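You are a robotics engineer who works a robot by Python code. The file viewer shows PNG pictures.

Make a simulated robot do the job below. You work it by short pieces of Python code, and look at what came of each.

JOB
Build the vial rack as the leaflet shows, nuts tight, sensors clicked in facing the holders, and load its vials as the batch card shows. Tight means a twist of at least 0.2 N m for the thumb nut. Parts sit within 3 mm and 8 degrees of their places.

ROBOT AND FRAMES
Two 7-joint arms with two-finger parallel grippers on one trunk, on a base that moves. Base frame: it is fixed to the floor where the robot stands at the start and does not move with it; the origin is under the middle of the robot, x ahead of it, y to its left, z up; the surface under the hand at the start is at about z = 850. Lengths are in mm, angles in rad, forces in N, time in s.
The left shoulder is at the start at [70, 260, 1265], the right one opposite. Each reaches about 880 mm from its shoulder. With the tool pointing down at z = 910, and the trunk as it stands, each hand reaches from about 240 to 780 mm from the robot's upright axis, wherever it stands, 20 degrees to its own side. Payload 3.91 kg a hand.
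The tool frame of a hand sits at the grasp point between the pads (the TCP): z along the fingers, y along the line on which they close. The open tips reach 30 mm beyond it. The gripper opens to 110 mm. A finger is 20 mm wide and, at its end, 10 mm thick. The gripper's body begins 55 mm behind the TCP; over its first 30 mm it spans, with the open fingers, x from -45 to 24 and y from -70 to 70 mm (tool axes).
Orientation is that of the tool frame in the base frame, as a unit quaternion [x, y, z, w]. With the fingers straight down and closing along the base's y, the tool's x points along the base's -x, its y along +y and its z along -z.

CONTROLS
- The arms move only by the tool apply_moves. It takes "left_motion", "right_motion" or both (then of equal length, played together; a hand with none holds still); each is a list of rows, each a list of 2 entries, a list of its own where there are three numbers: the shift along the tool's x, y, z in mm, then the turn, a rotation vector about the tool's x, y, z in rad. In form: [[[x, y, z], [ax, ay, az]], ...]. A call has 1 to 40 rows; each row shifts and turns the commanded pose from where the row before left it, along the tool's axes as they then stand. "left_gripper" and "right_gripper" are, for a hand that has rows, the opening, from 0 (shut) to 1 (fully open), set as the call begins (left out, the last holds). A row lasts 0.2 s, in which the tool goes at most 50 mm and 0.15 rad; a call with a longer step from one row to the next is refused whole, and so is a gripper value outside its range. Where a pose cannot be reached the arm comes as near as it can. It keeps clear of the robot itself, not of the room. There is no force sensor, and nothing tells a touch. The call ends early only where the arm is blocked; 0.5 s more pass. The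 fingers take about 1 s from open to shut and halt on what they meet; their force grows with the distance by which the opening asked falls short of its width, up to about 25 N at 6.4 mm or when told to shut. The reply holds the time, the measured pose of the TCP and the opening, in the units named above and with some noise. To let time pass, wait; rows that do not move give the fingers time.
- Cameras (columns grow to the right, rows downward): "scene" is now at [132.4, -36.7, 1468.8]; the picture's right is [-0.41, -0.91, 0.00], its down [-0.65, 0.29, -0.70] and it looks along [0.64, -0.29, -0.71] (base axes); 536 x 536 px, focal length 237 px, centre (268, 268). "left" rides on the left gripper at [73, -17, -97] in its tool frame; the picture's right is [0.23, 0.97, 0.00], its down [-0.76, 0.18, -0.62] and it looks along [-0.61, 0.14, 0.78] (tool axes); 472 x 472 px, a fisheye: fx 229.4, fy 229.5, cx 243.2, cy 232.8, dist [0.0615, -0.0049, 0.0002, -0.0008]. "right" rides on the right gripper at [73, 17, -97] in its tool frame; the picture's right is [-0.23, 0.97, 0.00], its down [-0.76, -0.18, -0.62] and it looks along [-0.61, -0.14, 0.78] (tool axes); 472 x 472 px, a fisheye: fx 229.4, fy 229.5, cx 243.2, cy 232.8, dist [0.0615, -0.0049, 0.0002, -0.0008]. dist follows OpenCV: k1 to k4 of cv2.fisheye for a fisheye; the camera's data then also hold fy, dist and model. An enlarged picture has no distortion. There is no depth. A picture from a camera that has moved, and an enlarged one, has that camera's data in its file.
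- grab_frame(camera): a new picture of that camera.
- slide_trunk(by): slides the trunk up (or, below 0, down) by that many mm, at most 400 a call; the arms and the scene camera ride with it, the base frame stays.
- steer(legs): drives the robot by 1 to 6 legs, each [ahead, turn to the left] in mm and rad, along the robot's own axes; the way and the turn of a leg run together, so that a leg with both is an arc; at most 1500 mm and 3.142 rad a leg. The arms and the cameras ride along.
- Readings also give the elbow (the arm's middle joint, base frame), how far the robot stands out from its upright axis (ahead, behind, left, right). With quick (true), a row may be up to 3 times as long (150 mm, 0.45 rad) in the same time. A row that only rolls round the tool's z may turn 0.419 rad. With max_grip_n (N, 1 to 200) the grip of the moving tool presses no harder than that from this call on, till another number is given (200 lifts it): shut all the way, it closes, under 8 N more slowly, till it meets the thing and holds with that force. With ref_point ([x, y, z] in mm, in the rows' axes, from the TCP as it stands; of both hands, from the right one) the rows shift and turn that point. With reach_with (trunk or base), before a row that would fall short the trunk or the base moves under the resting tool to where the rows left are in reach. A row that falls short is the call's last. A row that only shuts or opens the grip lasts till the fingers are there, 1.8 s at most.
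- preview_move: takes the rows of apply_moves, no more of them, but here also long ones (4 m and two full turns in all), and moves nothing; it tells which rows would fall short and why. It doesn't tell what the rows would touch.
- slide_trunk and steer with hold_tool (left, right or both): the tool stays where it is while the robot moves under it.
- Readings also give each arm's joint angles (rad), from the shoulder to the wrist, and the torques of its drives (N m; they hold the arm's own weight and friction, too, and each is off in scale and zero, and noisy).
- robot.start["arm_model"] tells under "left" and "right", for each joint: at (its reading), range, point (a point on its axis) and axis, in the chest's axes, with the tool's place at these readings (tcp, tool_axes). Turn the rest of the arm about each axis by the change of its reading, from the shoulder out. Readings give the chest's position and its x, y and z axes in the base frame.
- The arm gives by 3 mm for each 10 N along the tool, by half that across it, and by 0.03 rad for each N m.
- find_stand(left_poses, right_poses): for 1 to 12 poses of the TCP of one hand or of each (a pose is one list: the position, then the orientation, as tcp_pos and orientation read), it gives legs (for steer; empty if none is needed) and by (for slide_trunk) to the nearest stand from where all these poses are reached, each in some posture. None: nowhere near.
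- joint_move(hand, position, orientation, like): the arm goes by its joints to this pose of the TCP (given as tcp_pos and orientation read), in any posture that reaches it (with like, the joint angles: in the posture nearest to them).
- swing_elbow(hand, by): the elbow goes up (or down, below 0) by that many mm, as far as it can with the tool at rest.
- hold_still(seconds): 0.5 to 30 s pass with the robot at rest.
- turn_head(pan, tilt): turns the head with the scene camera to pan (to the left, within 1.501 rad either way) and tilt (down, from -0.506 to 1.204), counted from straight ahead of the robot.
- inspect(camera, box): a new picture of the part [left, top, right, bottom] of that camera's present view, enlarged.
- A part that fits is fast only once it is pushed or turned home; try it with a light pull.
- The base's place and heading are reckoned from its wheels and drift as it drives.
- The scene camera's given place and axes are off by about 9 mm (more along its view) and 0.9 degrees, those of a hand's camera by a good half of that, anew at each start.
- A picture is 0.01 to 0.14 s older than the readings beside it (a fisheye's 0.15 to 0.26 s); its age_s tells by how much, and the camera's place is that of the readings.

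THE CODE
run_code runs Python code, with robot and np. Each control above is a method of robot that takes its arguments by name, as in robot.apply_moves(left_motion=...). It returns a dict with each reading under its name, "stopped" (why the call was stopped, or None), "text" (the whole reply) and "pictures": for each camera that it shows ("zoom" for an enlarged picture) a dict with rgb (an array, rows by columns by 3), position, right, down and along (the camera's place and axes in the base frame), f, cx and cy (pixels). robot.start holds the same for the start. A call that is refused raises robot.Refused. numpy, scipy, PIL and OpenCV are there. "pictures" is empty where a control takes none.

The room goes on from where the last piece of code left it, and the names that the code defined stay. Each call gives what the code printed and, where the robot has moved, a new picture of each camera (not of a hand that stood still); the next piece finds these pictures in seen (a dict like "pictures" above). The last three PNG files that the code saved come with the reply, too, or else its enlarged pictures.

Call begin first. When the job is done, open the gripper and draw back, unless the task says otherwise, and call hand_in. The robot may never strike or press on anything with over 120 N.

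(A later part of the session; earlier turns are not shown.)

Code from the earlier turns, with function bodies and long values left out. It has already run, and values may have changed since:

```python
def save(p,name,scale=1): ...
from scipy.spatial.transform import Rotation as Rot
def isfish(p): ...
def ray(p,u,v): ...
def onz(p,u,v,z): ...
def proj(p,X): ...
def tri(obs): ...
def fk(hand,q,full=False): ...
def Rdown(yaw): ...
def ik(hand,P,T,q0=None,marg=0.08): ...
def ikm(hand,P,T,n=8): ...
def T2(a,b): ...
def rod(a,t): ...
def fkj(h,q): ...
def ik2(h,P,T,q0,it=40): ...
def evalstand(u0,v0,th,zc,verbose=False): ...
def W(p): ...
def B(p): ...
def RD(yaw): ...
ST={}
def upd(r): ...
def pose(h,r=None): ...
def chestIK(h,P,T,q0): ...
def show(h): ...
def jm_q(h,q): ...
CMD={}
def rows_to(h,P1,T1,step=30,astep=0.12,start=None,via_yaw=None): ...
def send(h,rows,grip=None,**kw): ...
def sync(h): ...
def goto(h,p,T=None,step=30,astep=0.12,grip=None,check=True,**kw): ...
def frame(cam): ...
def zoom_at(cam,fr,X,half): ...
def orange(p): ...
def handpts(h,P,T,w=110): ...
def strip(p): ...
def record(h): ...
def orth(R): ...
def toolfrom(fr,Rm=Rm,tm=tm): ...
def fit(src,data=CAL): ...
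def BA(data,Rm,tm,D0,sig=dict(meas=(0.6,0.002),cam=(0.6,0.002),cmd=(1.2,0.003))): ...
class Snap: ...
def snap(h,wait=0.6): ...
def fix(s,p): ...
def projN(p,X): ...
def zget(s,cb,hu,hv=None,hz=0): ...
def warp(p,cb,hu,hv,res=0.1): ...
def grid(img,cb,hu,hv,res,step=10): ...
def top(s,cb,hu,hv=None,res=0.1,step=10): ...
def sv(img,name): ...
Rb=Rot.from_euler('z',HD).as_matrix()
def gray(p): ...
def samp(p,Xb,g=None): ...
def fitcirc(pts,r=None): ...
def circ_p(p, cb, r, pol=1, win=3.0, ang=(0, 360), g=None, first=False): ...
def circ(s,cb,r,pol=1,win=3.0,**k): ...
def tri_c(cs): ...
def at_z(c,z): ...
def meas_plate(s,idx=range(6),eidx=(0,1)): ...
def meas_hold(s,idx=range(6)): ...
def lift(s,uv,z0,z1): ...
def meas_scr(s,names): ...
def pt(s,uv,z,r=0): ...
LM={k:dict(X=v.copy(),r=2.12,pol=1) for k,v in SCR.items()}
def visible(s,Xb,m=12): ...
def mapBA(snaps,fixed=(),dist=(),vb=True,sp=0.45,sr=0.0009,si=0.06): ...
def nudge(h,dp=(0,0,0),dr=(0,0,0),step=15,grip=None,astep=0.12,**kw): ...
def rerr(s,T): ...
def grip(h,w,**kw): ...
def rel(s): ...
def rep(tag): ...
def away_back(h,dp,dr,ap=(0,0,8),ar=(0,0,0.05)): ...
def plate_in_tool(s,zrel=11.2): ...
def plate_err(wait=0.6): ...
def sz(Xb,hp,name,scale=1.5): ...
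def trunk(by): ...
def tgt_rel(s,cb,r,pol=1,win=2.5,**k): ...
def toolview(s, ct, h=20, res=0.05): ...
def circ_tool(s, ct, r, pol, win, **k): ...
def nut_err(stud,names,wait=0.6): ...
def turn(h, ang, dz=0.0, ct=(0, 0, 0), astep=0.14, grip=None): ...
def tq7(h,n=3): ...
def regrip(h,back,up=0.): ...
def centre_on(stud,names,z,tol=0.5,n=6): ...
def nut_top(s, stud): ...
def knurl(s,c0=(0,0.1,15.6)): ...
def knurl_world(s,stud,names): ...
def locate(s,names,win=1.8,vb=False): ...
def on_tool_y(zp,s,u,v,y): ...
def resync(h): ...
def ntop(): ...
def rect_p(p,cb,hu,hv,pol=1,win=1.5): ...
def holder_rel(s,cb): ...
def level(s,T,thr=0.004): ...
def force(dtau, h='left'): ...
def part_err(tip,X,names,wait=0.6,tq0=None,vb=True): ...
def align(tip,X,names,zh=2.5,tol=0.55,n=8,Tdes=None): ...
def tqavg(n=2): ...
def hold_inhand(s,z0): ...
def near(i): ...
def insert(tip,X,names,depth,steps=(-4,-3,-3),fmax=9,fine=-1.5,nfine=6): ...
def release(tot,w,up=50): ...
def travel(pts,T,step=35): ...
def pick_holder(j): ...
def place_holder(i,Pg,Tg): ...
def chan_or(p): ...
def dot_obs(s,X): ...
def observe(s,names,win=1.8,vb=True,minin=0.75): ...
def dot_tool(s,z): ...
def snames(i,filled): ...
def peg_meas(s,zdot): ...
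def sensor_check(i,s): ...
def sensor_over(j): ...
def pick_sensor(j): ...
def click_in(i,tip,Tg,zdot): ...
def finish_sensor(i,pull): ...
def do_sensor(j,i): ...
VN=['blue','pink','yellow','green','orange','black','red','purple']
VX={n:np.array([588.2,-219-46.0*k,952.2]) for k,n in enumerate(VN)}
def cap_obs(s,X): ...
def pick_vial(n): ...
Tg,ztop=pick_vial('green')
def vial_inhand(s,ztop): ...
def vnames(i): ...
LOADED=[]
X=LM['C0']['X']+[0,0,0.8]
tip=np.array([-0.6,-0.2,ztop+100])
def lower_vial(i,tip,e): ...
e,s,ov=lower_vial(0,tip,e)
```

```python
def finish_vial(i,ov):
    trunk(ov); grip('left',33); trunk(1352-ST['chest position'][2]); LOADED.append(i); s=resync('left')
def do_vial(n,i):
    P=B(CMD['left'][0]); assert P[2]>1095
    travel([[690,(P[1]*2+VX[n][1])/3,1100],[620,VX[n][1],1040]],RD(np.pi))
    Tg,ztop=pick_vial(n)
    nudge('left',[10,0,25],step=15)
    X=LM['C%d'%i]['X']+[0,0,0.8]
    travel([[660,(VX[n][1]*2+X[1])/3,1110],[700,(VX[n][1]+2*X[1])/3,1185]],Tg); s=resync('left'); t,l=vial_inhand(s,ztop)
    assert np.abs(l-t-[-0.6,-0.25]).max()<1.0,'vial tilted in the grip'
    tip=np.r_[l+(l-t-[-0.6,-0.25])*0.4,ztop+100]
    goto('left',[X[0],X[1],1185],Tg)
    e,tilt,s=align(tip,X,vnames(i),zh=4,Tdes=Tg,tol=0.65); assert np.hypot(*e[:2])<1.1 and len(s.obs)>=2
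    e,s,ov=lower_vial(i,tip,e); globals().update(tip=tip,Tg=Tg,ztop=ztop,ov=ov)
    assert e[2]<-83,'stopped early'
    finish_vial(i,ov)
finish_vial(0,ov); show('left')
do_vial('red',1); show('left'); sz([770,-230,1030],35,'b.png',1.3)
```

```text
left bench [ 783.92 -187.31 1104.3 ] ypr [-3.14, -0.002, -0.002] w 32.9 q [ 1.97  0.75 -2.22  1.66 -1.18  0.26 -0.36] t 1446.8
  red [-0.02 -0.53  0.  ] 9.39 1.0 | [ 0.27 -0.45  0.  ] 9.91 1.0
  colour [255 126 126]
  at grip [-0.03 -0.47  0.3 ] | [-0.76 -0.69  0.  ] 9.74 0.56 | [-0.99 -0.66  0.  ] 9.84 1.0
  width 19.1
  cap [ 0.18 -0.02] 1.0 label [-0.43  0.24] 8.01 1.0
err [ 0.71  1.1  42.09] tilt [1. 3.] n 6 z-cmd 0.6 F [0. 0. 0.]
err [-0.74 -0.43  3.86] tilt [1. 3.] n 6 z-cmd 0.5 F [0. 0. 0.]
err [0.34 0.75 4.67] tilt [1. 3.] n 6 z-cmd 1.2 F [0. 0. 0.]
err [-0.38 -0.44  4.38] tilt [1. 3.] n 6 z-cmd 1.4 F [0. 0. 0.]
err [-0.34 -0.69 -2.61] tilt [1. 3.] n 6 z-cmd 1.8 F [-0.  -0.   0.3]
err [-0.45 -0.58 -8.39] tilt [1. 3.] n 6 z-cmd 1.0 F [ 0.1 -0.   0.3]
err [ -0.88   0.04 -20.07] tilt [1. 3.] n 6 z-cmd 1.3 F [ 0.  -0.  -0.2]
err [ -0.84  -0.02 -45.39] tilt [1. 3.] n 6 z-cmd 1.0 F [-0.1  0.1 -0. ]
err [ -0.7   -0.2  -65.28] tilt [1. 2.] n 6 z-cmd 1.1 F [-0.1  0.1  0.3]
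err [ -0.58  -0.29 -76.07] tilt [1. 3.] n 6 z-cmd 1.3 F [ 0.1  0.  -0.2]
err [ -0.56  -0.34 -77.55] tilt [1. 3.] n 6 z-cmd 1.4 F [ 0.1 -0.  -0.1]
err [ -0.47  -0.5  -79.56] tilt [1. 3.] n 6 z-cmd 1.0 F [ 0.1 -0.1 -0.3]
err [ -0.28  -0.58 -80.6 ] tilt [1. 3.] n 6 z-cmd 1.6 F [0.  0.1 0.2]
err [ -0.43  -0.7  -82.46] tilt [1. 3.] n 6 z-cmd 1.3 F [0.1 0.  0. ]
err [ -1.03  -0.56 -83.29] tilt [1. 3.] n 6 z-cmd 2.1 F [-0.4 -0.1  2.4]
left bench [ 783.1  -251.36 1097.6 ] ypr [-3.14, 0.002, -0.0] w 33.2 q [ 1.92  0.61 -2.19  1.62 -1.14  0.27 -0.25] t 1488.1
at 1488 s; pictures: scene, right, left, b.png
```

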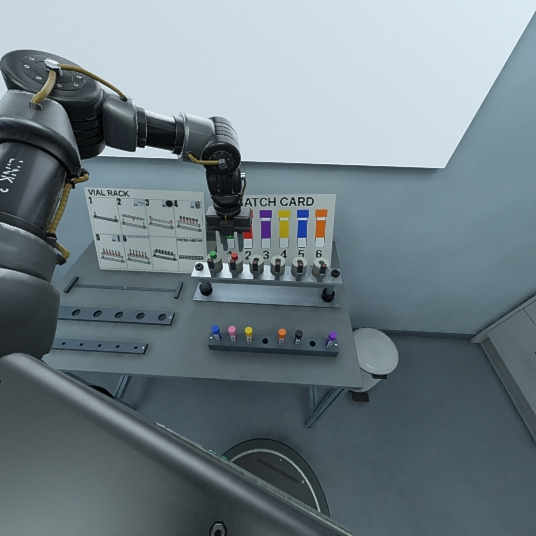

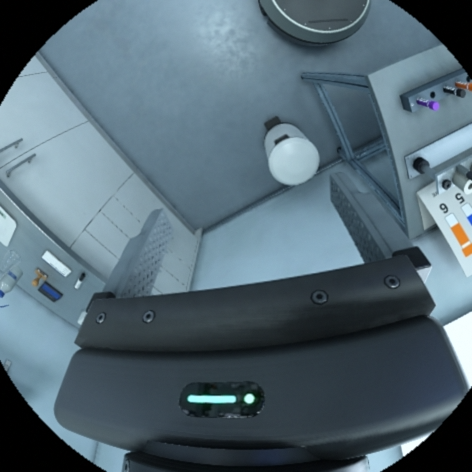

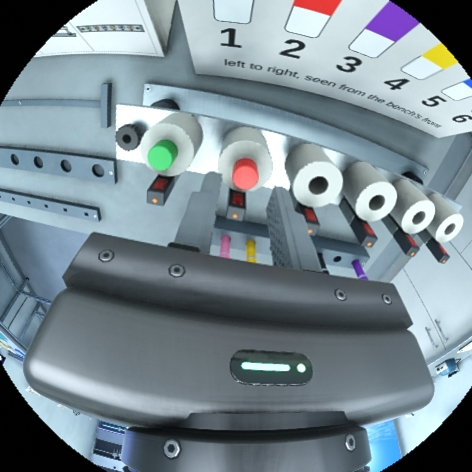

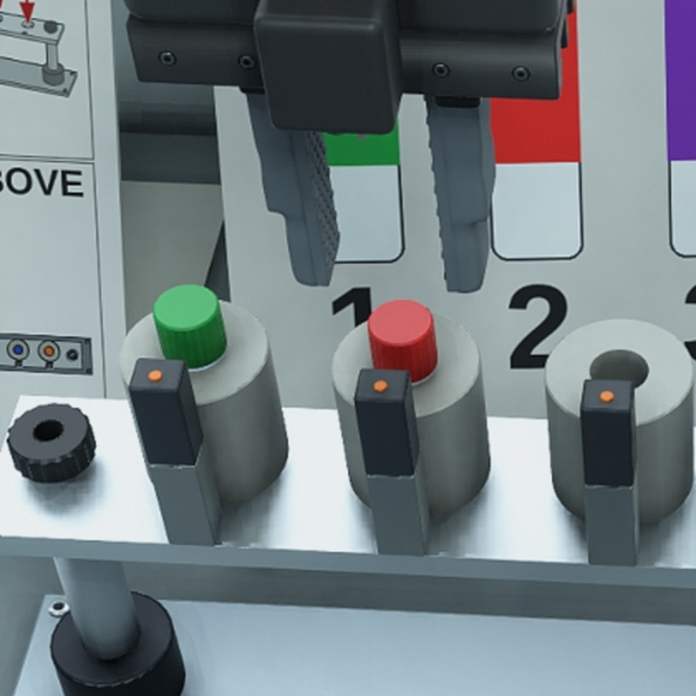

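```python
for n,i in (('purple',2),('yellow',3)):
    print('---',n)
    nudge('left',[0,0,8]); do_vial(n,i); show('left')
sz([770,-290,1030],50,'b.png',1.3)
```

```text
--- purple
  purple [ 0.81 -0.7   0.  ] 9.36 0.94 | [ 1.12 -0.61  0.  ] 9.89 1.0
  colour [184 133 254]
  at grip [ 1.4  -0.82 -1.28] | [0.31 0.18 0.  ] 9.78 0.62 | [0.04 0.19 0.  ] 9.8 1.0
  at grip [-0.47  0.37 -0.5 ] | [ 0.85 -0.6   0.  ] 9.8 0.6 | [ 0.56 -0.6   0.  ] 9.84 1.0
  width 18.9
  cap [-0.45  0.1 ] 1.0 label [-1.08 -0.1 ] 8.04 1.0
err [-1.78  0.66 41.98] tilt [1. 1.] n 7 z-cmd 0.9 F [0. 0. 0.]
err [ 0.07 -1.14  3.03] tilt [0. 1.] n 6 z-cmd -0.0 F [0. 0. 0.]
err [-0.66  0.48  3.61] tilt [1. 1.] n 6 z-cmd -0.2 F [0. 0. 0.]
err [-0.03 -0.6   4.21] tilt [1. 3.] n 6 z-cmd 0.1 F [0. 0. 0.]
err [-0.05 -0.64 -2.79] tilt [1. 1.] n 6 z-cmd 0.3 F [-0.1 -0.   0.2]
err [-0.05 -0.8  -8.29] tilt [1. 1.] n 6 z-cmd -0.2 F [-0.2 -0.   0.4]
err [ -0.08  -0.57 -20.42] tilt [1. 1.] n 6 z-cmd -0.4 F [-0.2 -0.   0.1]
err [  0.02  -0.93 -45.66] tilt [1. 2.] n 6 z-cmd -0.6 F [-0.2  0.   0.3]
err [ -0.27  -0.76 -64.94] tilt [0. 1.] n 6 z-cmd 0.1 F [-0.2 -0.   0.3]
err [  0.11  -0.89 -75.98] tilt [1. 2.] n 6 z-cmd 0.1 F [-0.1 -0.   0.4]
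err [  0.17  -0.73 -77.16] tilt [1. 3.] n 6 z-cmd 0.5 F [-0.2  0.  -0.3]
err [  0.29  -0.83 -79.45] tilt [1. 2.] n 6 z-cmd -0.2 F [-0.3  0.3  0.3]
err [ -0.6   -0.29 -80.98] tilt [1. 2.] n 6 z-cmd -0.1 F [-0.3 -0.   0.3]
err [ -0.    -0.54 -82.74] tilt [1. 3.] n 6 z-cmd -0.3 F [-0.   0.   0.6]
err [  0.04  -0.6  -83.93] tilt [0. 3.] n 6 z-cmd 0.1 F [-0.2  0.   0.2]
err [  0.09  -0.69 -83.95] tilt [0. 3.] n 6 z-cmd 1.7 F [-0.1  0.4  2.2]
err [  0.13  -0.82 -83.99] tilt [1. 4.] n 6 z-cmd 3.3 F [-0.1  0.9  5.7]
left bench [ 784.77 -317.3  1098.5 ] ypr [-3.14, 0.0, 0.0] w 33.2 q [ 1.89  0.45 -2.17  1.52 -1.13  0.3  -0.17] t 1534.1
--- yellow
  yellow [ 0.27 -0.45  0.  ] 9.81 0.6 | [ 0.11 -0.48  0.  ] 9.88 1.0
  colour [255 255 112]
  at grip [-2.88 -1.78 -1.62] | [-0.29 -1.44  0.  ] 9.41 0.83 | [ 0.08 -1.3   0.  ] 9.84 1.0
  at grip [-0.22 -0.17 -0.31] | [-0.44 -1.01  0.  ] 9.86 0.53 | [-0.66 -1.    0.  ] 9.86 1.0
  width 19.2
  cap [0.17 0.2 ] 1.0 label [-0.2  -0.08] 8.06 1.0
err [ 0.66 -0.41 42.96] tilt [-0.  1.] n 7 z-cmd 2.1 F [0. 0. 0.]
err [-0.34 -1.04  0.6 ] tilt [0. 1.] n 6 z-cmd -1.3 F [0. 0. 0.]
err [ 0.29 -0.61  3.55] tilt [-0.  1.] n 6 z-cmd -1.0 F [0. 0. 0.]
err [0.36 0.22 4.27] tilt [-0.  1.] n 6 z-cmd -0.7 F [0. 0. 0.]
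err [ 0.45  0.44 -3.21] tilt [0. 0.] n 6 z-cmd -0.9 F [-0.   0.  -0.1]
err [ 0.29  0.28 -7.59] tilt [-1.  1.] n 6 z-cmd -0.3 F [-0.4 -0.1 -0.1]
err [  0.22   0.1  -19.96] tilt [-1.  1.] n 6 z-cmd -0.6 F [-0.5  0.2  0.5]
err [  0.24   0.3  -45.65] tilt [-0.  2.] n 6 z-cmd -1.3 F [-0.2  0.2  0.3]
err [  0.56   0.42 -65.4 ] tilt [-1.  2.] n 6 z-cmd -1.1 F [-0.5  0.2  0. ]
err [  0.34   0.28 -76.19] tilt [-1.  3.] n 6 z-cmd -0.9 F [-0.5  0.   0.1]
err [  0.3    0.22 -77.59] tilt [-1.  2.] n 6 z-cmd -0.7 F [-0.3 -0.1  0.1]
err [  0.33   0.1  -78.96] tilt [-1.  2.] n 6 z-cmd -0.4 F [-0.2  0.  -0. ]
err [  0.32   0.54 -81.2 ] tilt [-1.  2.] n 6 z-cmd -1.1 F [-0.3  0.1  0. ]
err [  0.36   0.32 -82.51] tilt [-0.  2.] n 6 z-cmd -0.8 F [-0.2 -0.  -0.1]
err [  0.43   0.24 -83.94] tilt [-1.  2.] n 6 z-cmd -0.6 F [-0.2  0.   0.1]
err [  0.28   0.4  -84.48] tilt [1. 4.] n 6 z-cmd 0.4 F [-0.2  0.3  2.2]
err [  0.49   0.35 -84.51] tilt [1. 6.] n 6 z-cmd 2.0 F [0.2 0.5 5.6]
left bench [ 785.41 -382.5  1101.  ] ypr [-3.14, 0.002, -0.0] w 33.2 q [ 1.86  0.28 -2.15  1.38 -1.13  0.37 -0.13] t 1577.2
at 1577 s; pictures: scene, right, left, b.png
```

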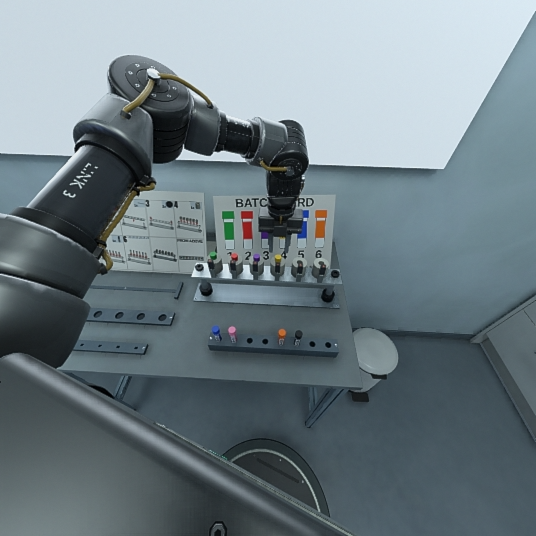

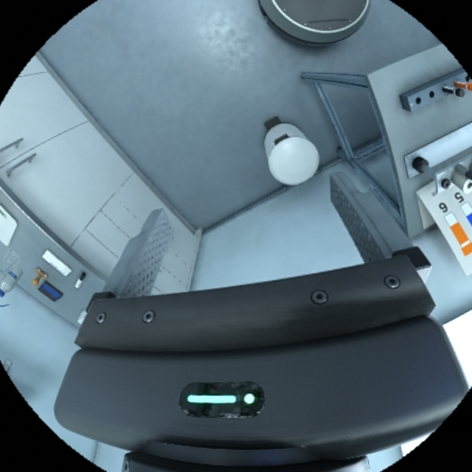

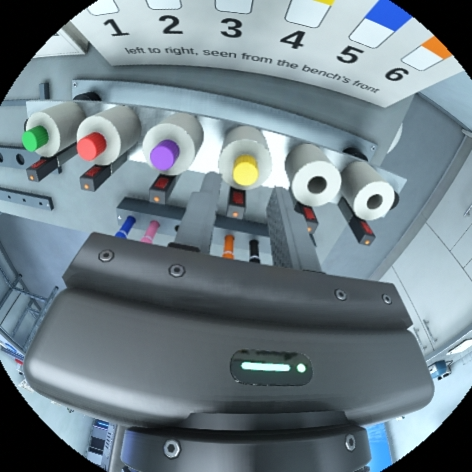

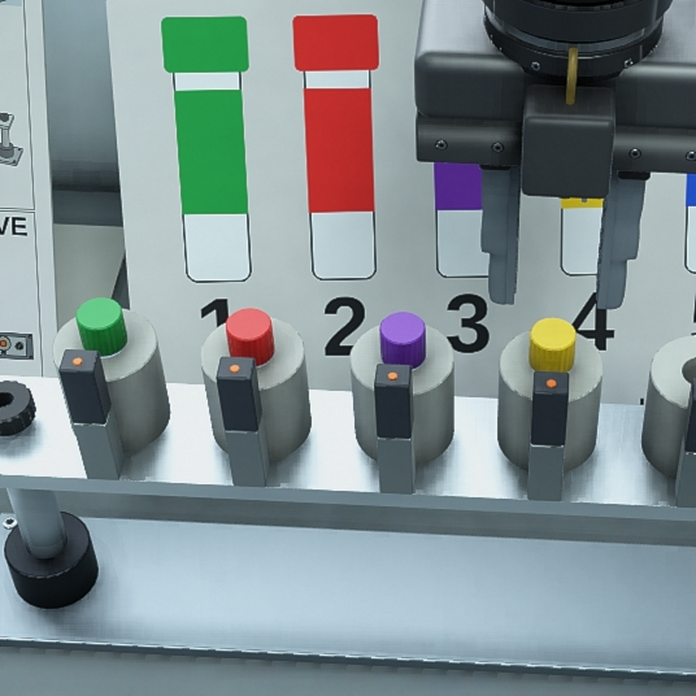

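```python
for n,i in (('blue',4),('orange',5)):
    print('---',n)
    nudge('left',[0,0,8]); do_vial(n,i); show('left')
sz([770,-420,1030],50,'b.png',1.3)
```

```text
--- blue
  blue [-0.85 -0.04  0.  ] 9.38 0.76 | [-0.55  0.06  0.  ] 9.95 1.0
  colour [ 95 147 255]
  at grip [-0.91 -0.85 -1.64] | [-0.75 -0.56  0.  ] 9.88 0.66 | [-1.02 -0.54  0.  ] 9.96 1.0
  at grip [0.65 1.44 0.65] | [-0.62 -0.5   0.  ] 9.76 0.58 | [-0.9  -0.49  0.  ] 9.84 0.94
  at grip [-0.72 -0.48 -0.65] | [-0.97  0.09  0.  ] 9.82 0.61 | [-1.23  0.11  0.  ] 9.92 1.0
  width 19.2
  cap [-0.02  0.11] 1.0 label [-0.49  0.22] 8.12 1.0
err [ 0.76  1.78 45.33] tilt [-0.  1.] n 5 z-cmd 4.3 F [0. 0. 0.]
err [ 0.14 -2.62  0.97] tilt [-1.  1.] n 4 z-cmd 1.3 F [0. 0. 0.]
err [ 0.65 -0.81  3.17] tilt [-0.  1.] n 4 z-cmd 1.0 F [0. 0. 0.]
err [-0.25 -0.07  3.99] tilt [-0.  1.] n 4 z-cmd 1.2 F [0. 0. 0.]
err [ 0.15 -0.31 -3.13] tilt [-0.  1.] n 4 z-cmd 1.1 F [-0.1  0.1  0.4]
err [ 0.2  -0.26 -7.5 ] tilt [-0.  2.] n 5 z-cmd 1.7 F [-0.1 -0.  -0.1]
err [  0.52  -0.17 -20.21] tilt [-0.  1.] n 5 z-cmd 1.0 F [-0.1 -0.   0. ]
err [  0.37  -0.19 -45.17] tilt [-1.  1.] n 5 z-cmd 1.0 F [-0.2  0.1  0.3]
err [ -0.1   -0.16 -65.13] tilt [-1.  1.] n 5 z-cmd 1.1 F [-0.2  0.2  0.5]
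err [  0.11  -0.63 -76.06] tilt [-1.  1.] n 5 z-cmd 1.1 F [-0.1  0.1  0.4]
err [  0.18  -0.05 -77.67] tilt [-1.  1.] n 5 z-cmd 1.1 F [-0.1  0.1  0.2]
err [  0.26  -0.15 -78.78] tilt [-1.  1.] n 5 z-cmd 1.6 F [-0.1  0.   0.4]
err [ -0.02  -0.23 -80.69] tilt [-1.  1.] n 5 z-cmd 1.3 F [-0.  -0.1 -0.7]
err [  0.04  -0.48 -82.29] tilt [-1.  2.] n 5 z-cmd 1.3 F [-0.1  0.1  0.4]
err [  0.22  -0.61 -83.71] tilt [-1.  1.] n 5 z-cmd 1.5 F [-0.2  0.1  0. ]
err [  0.24  -0.02 -83.96] tilt [0. 2.] n 5 z-cmd 2.8 F [-0.4  0.5  3.8]
left bench [ 784.97 -449.04 1093.8 ] ypr [-3.14, 0.002, -0.002] w 32.9 q [ 1.8   0.11 -2.11  1.16 -1.19  0.41 -0.17] t 1622.9
--- orange
  orange [-0.35 -0.6   0.  ] 9.38 1.0 | [-0.04 -0.52  0.  ] 9.92 1.0
  colour [255 190 123]
  at grip [ 0.61 -0.35  0.45] | [ 0.27 -0.62  0.  ] 9.83 0.63 | [ 0.12 -0.61  0.  ] 9.88 1.0
  width 19.4
  cap [0.9  0.02] 1.0 label [0.53 0.55] 8.02 1.0
err [-0.85  1.36 40.65] tilt [-2. -4.] n 3 z-cmd -1.4 F [0. 0. 0.]
err [-0.29  0.86  6.26] tilt [-2. -3.] n 2 z-cmd 0.9 F [0. 0. 0.]
err [0.1  0.69 5.03] tilt [-2. -4.] n 3 z-cmd 1.5 F [0. 0. 0.]
err [ 0.25 -0.57  4.71] tilt [-1. -3.] n 3 z-cmd 2.0 F [0. 0. 0.]
err [ 0.44 -0.77 -3.31] tilt [-1. -3.] n 3 z-cmd 1.7 F [ 0.2 -0.1 -0.4]
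err [ 0.44 -0.74 -8.1 ] tilt [-2. -5.] n 3 z-cmd 1.9 F [-0.2  0.2 -0.2]
err [  0.28  -0.82 -20.55] tilt [-2. -4.] n 3 z-cmd 1.4 F [-0.3  0.5  0.7]
err [  0.41  -0.67 -45.83] tilt [-2. -4.] n 3 z-cmd 1.1 F [-0.3  0.3 -0.1]
err [  0.24  -0.87 -65.71] tilt [-1. -4.] n 3 z-cmd 1.3 F [-0.   0.1 -0. ]
err [ -0.05  -0.93 -76.52] tilt [-2. -3.] n 3 z-cmd 1.4 F [ 0.  -0.  -0.2]
err [  0.38  -0.49 -77.92] tilt [-2. -3.] n 3 z-cmd 1.6 F [0.1 0.1 0. ]
err [  0.43  -0.72 -79.17] tilt [-2. -4.] n 3 z-cmd 2.0 F [ 0.  -0.  -0.5]
err [  0.38  -0.89 -81.2 ] tilt [-1. -3.] n 3 z-cmd 1.6 F [-0.4  0.2  0.1]
err [  0.35  -0.91 -82.58] tilt [-2. -3.] n 3 z-cmd 1.8 F [-0.3  0.3 -0.5]
err [  0.46  -0.65 -83.64] tilt [-1. -3.] n 3 z-cmd 2.3 F [ 0.1 -0.   1. ]
err [  0.47  -0.66 -83.67] tilt [-1. -2.] n 3 z-cmd 3.9 F [-0.   0.3  4. ]
left bench [ 786.01 -516.82 1101.1 ] ypr [-3.14, -0.002, -0.002] w 33.0 q [ 1.8  -0.12 -2.26  0.86 -1.15  0.63 -0.19] t 1663.7
at 1664 s; pictures: scene, left, b.png
```

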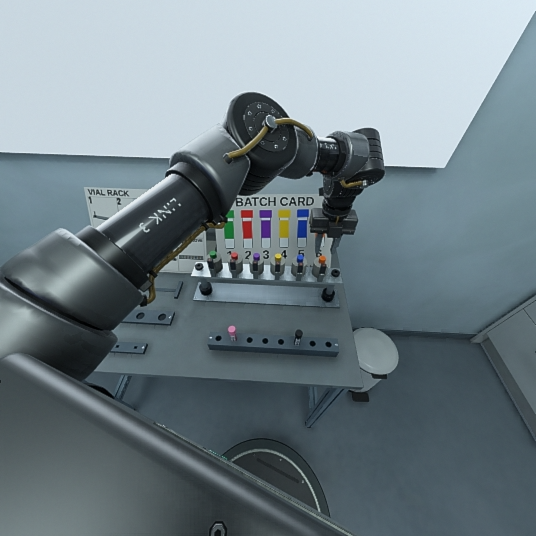

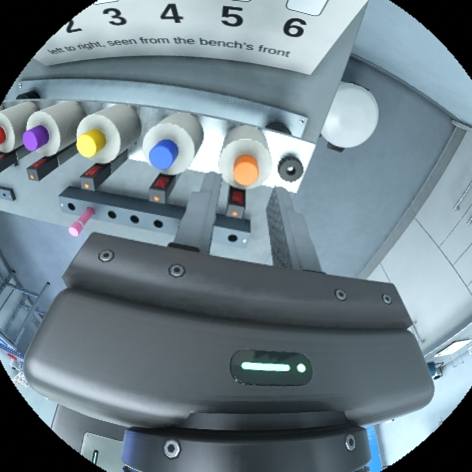

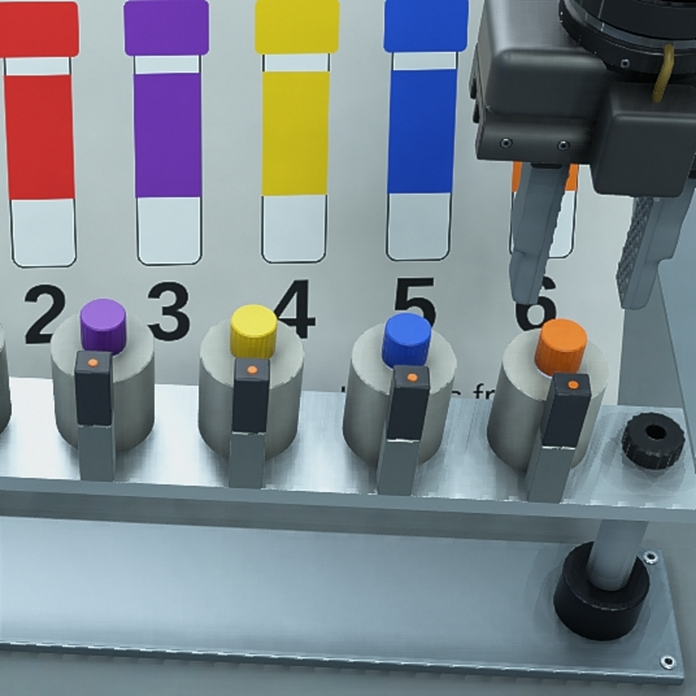

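```python
GN=['G%d'%j for j in range(6)]; VO=['green','red','purple','yellow','blue','orange']
nudge('left',[0,0,15]); 
goto('left',[770,-560,1100],RD(np.pi)); s=snap('left'); print('right knurl (was 18.7)',knurl_world(s,'TR',['RB','RF','G4','G5','G3']),list(s.obs))
caps={j:[] for j in range(6)}
def cap_ray(s,j):
    X=LM['C%d'%j]['X']+[0,0,16.7]; c=circ(s,X,9.4,-1,win=1.6); dR=Rot.from_rotvec(s.corr[3:]/1000).as_matrix(); o=s.Pb+dR@(c['o']-B(s.P))
    return dict(o=o,c=o+dR@(c['c']-c['o']),r=c['r'],inl=c['inl'])
for v_ in (-470,-350,-230):
    goto('left',[725,v_,1120],RD(np.pi)); s=snap('left'); locate(s,['LB','RB','LF','RF']+GN)
    print(v_,{j:np.round(s.obs['G%d'%j]['c']+s.corr[:3]-LM['G%d'%j]['X'],1)[:2].tolist() for j in range(6) if 'G%d'%j in s.obs},[k for k in s.obs if k[0]!='G'])
    for j in range(6):
        if abs(LM['C%d'%j]['X'][1]-v_)<190:
            c=cap_ray(s,j)
            if c['inl']>0.5: caps[j].append(c)
    if v_==-350: sv(grid(warp(fix(s,s.fr),[775,-350,1030],60,260,0.4),[775,-350,1030],60,260,0.4,50),'a.png')
for j in range(6):
    if len(caps[j])>1: print(VO[j],tri_c(caps[j])[0]-LM['P%d'%j]['X'])
    elif caps[j]: print(VO[j],at_z(caps[j][0],1043.7)[:2]-LM['P%d'%j]['X'][:2],'one view')
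goto('left',[770,-140,1100],RD(np.pi)); s=snap('left'); print('left knurl (was 6.9)',knurl_world(s,'TL',['LB','LF','G0','G1','G2']),list(s.obs))
goto('left',[690,-80,1110],RD(np.pi),grip=1.0,max_grip_n=200)
goto('left',[620,30,1060],RD(np.pi)); show('left')
sz([740,-350,990],88,'b.png',1.9)
```

```text
right knurl (was 18.7) (18.88, 13.02, 0.36) ['RB', 'G4', 'G5', 'G3']
-470 {1: [0.5, -0.9], 2: [0.4, -0.6], 3: [0.3, -0.4], 4: [0.2, -0.1], 5: [0.1, 0.3]} []
-350 {0: [0.4, -0.4], 1: [0.3, -0.2], 2: [0.2, -0.1], 3: [0.1, 0.1], 4: [-0.0, 0.2], 5: [-0.1, 0.5]} []
-230 {0: [0.2, -0.1], 1: [0.1, 0.1], 2: [-0.0, 0.3], 3: [-0.1, 0.5], 4: [-0.2, 0.9]} []
green [ 1.23 -0.87 67.67]
red [-1.   -0.58 67.71]
purple [ 0.94 -1.13 67.66]
yellow [ 1.48 -0.23 66.82]
blue [ 0.95 -0.27] one view
orange [ 1.31 -0.37 67.32]
left knurl (was 6.9) (7.05, 12.96, 0.37) ['LB', 'LF', 'G1', 'G2']
left bench [ 618.43   33.1  1059.  ] ypr [3.141, -0.002, 0.0] w 109.9 q [ 2.11  1.56 -2.24  2.13 -1.46 -0.06 -0.66] t 1676.7
at 1677 s; pictures: scene, left, a.png, b.png
```

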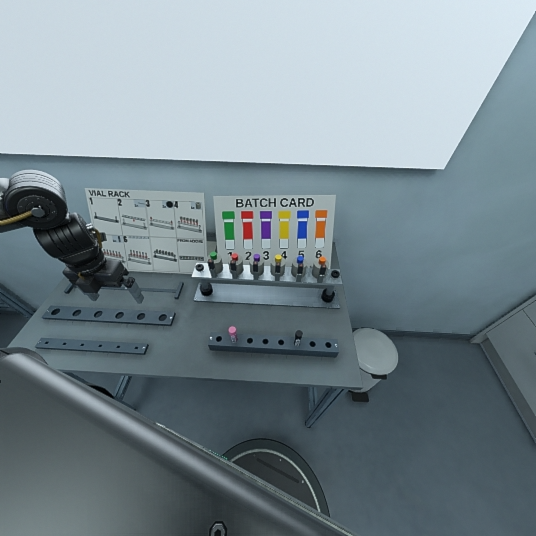

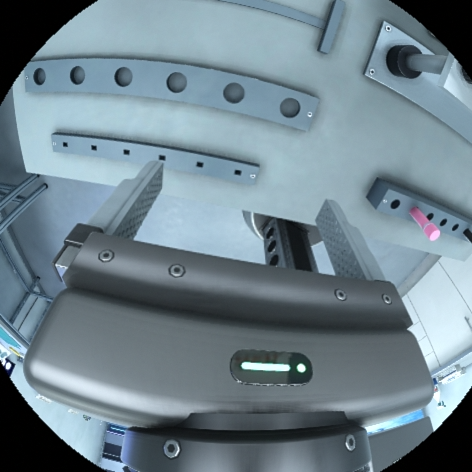

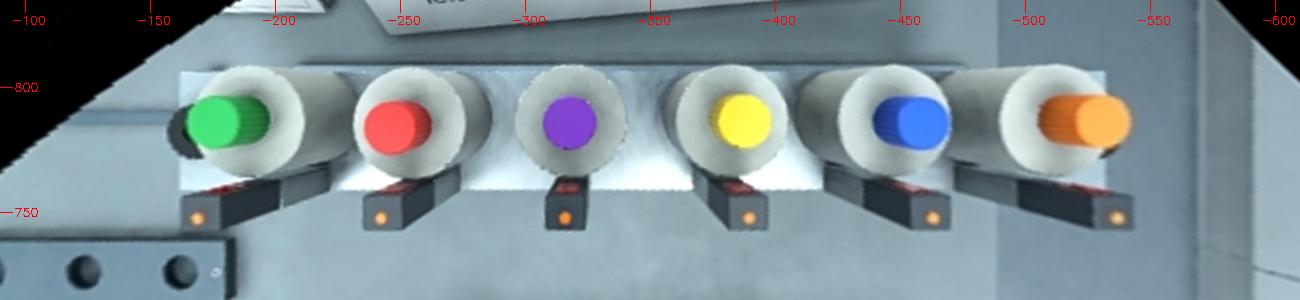

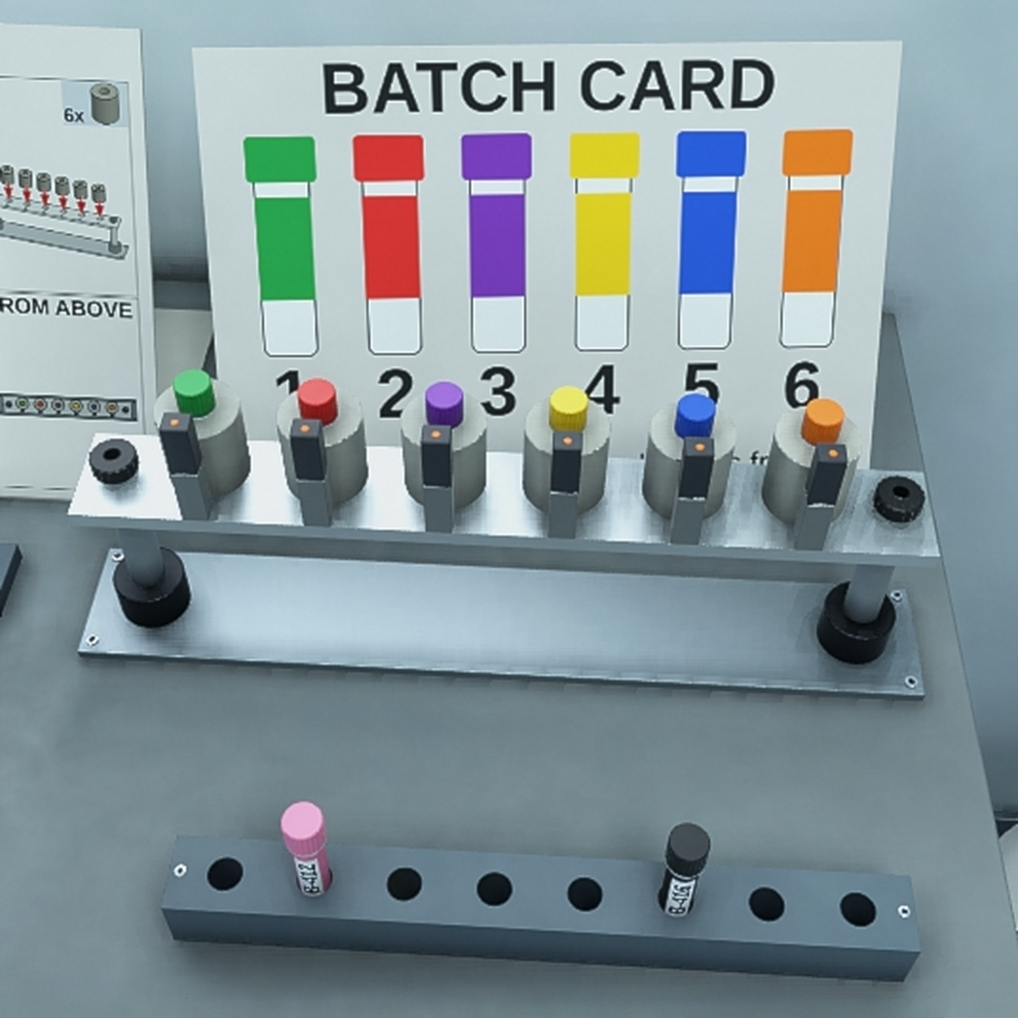

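Request:
hand_in()

```text
Handed in.
```

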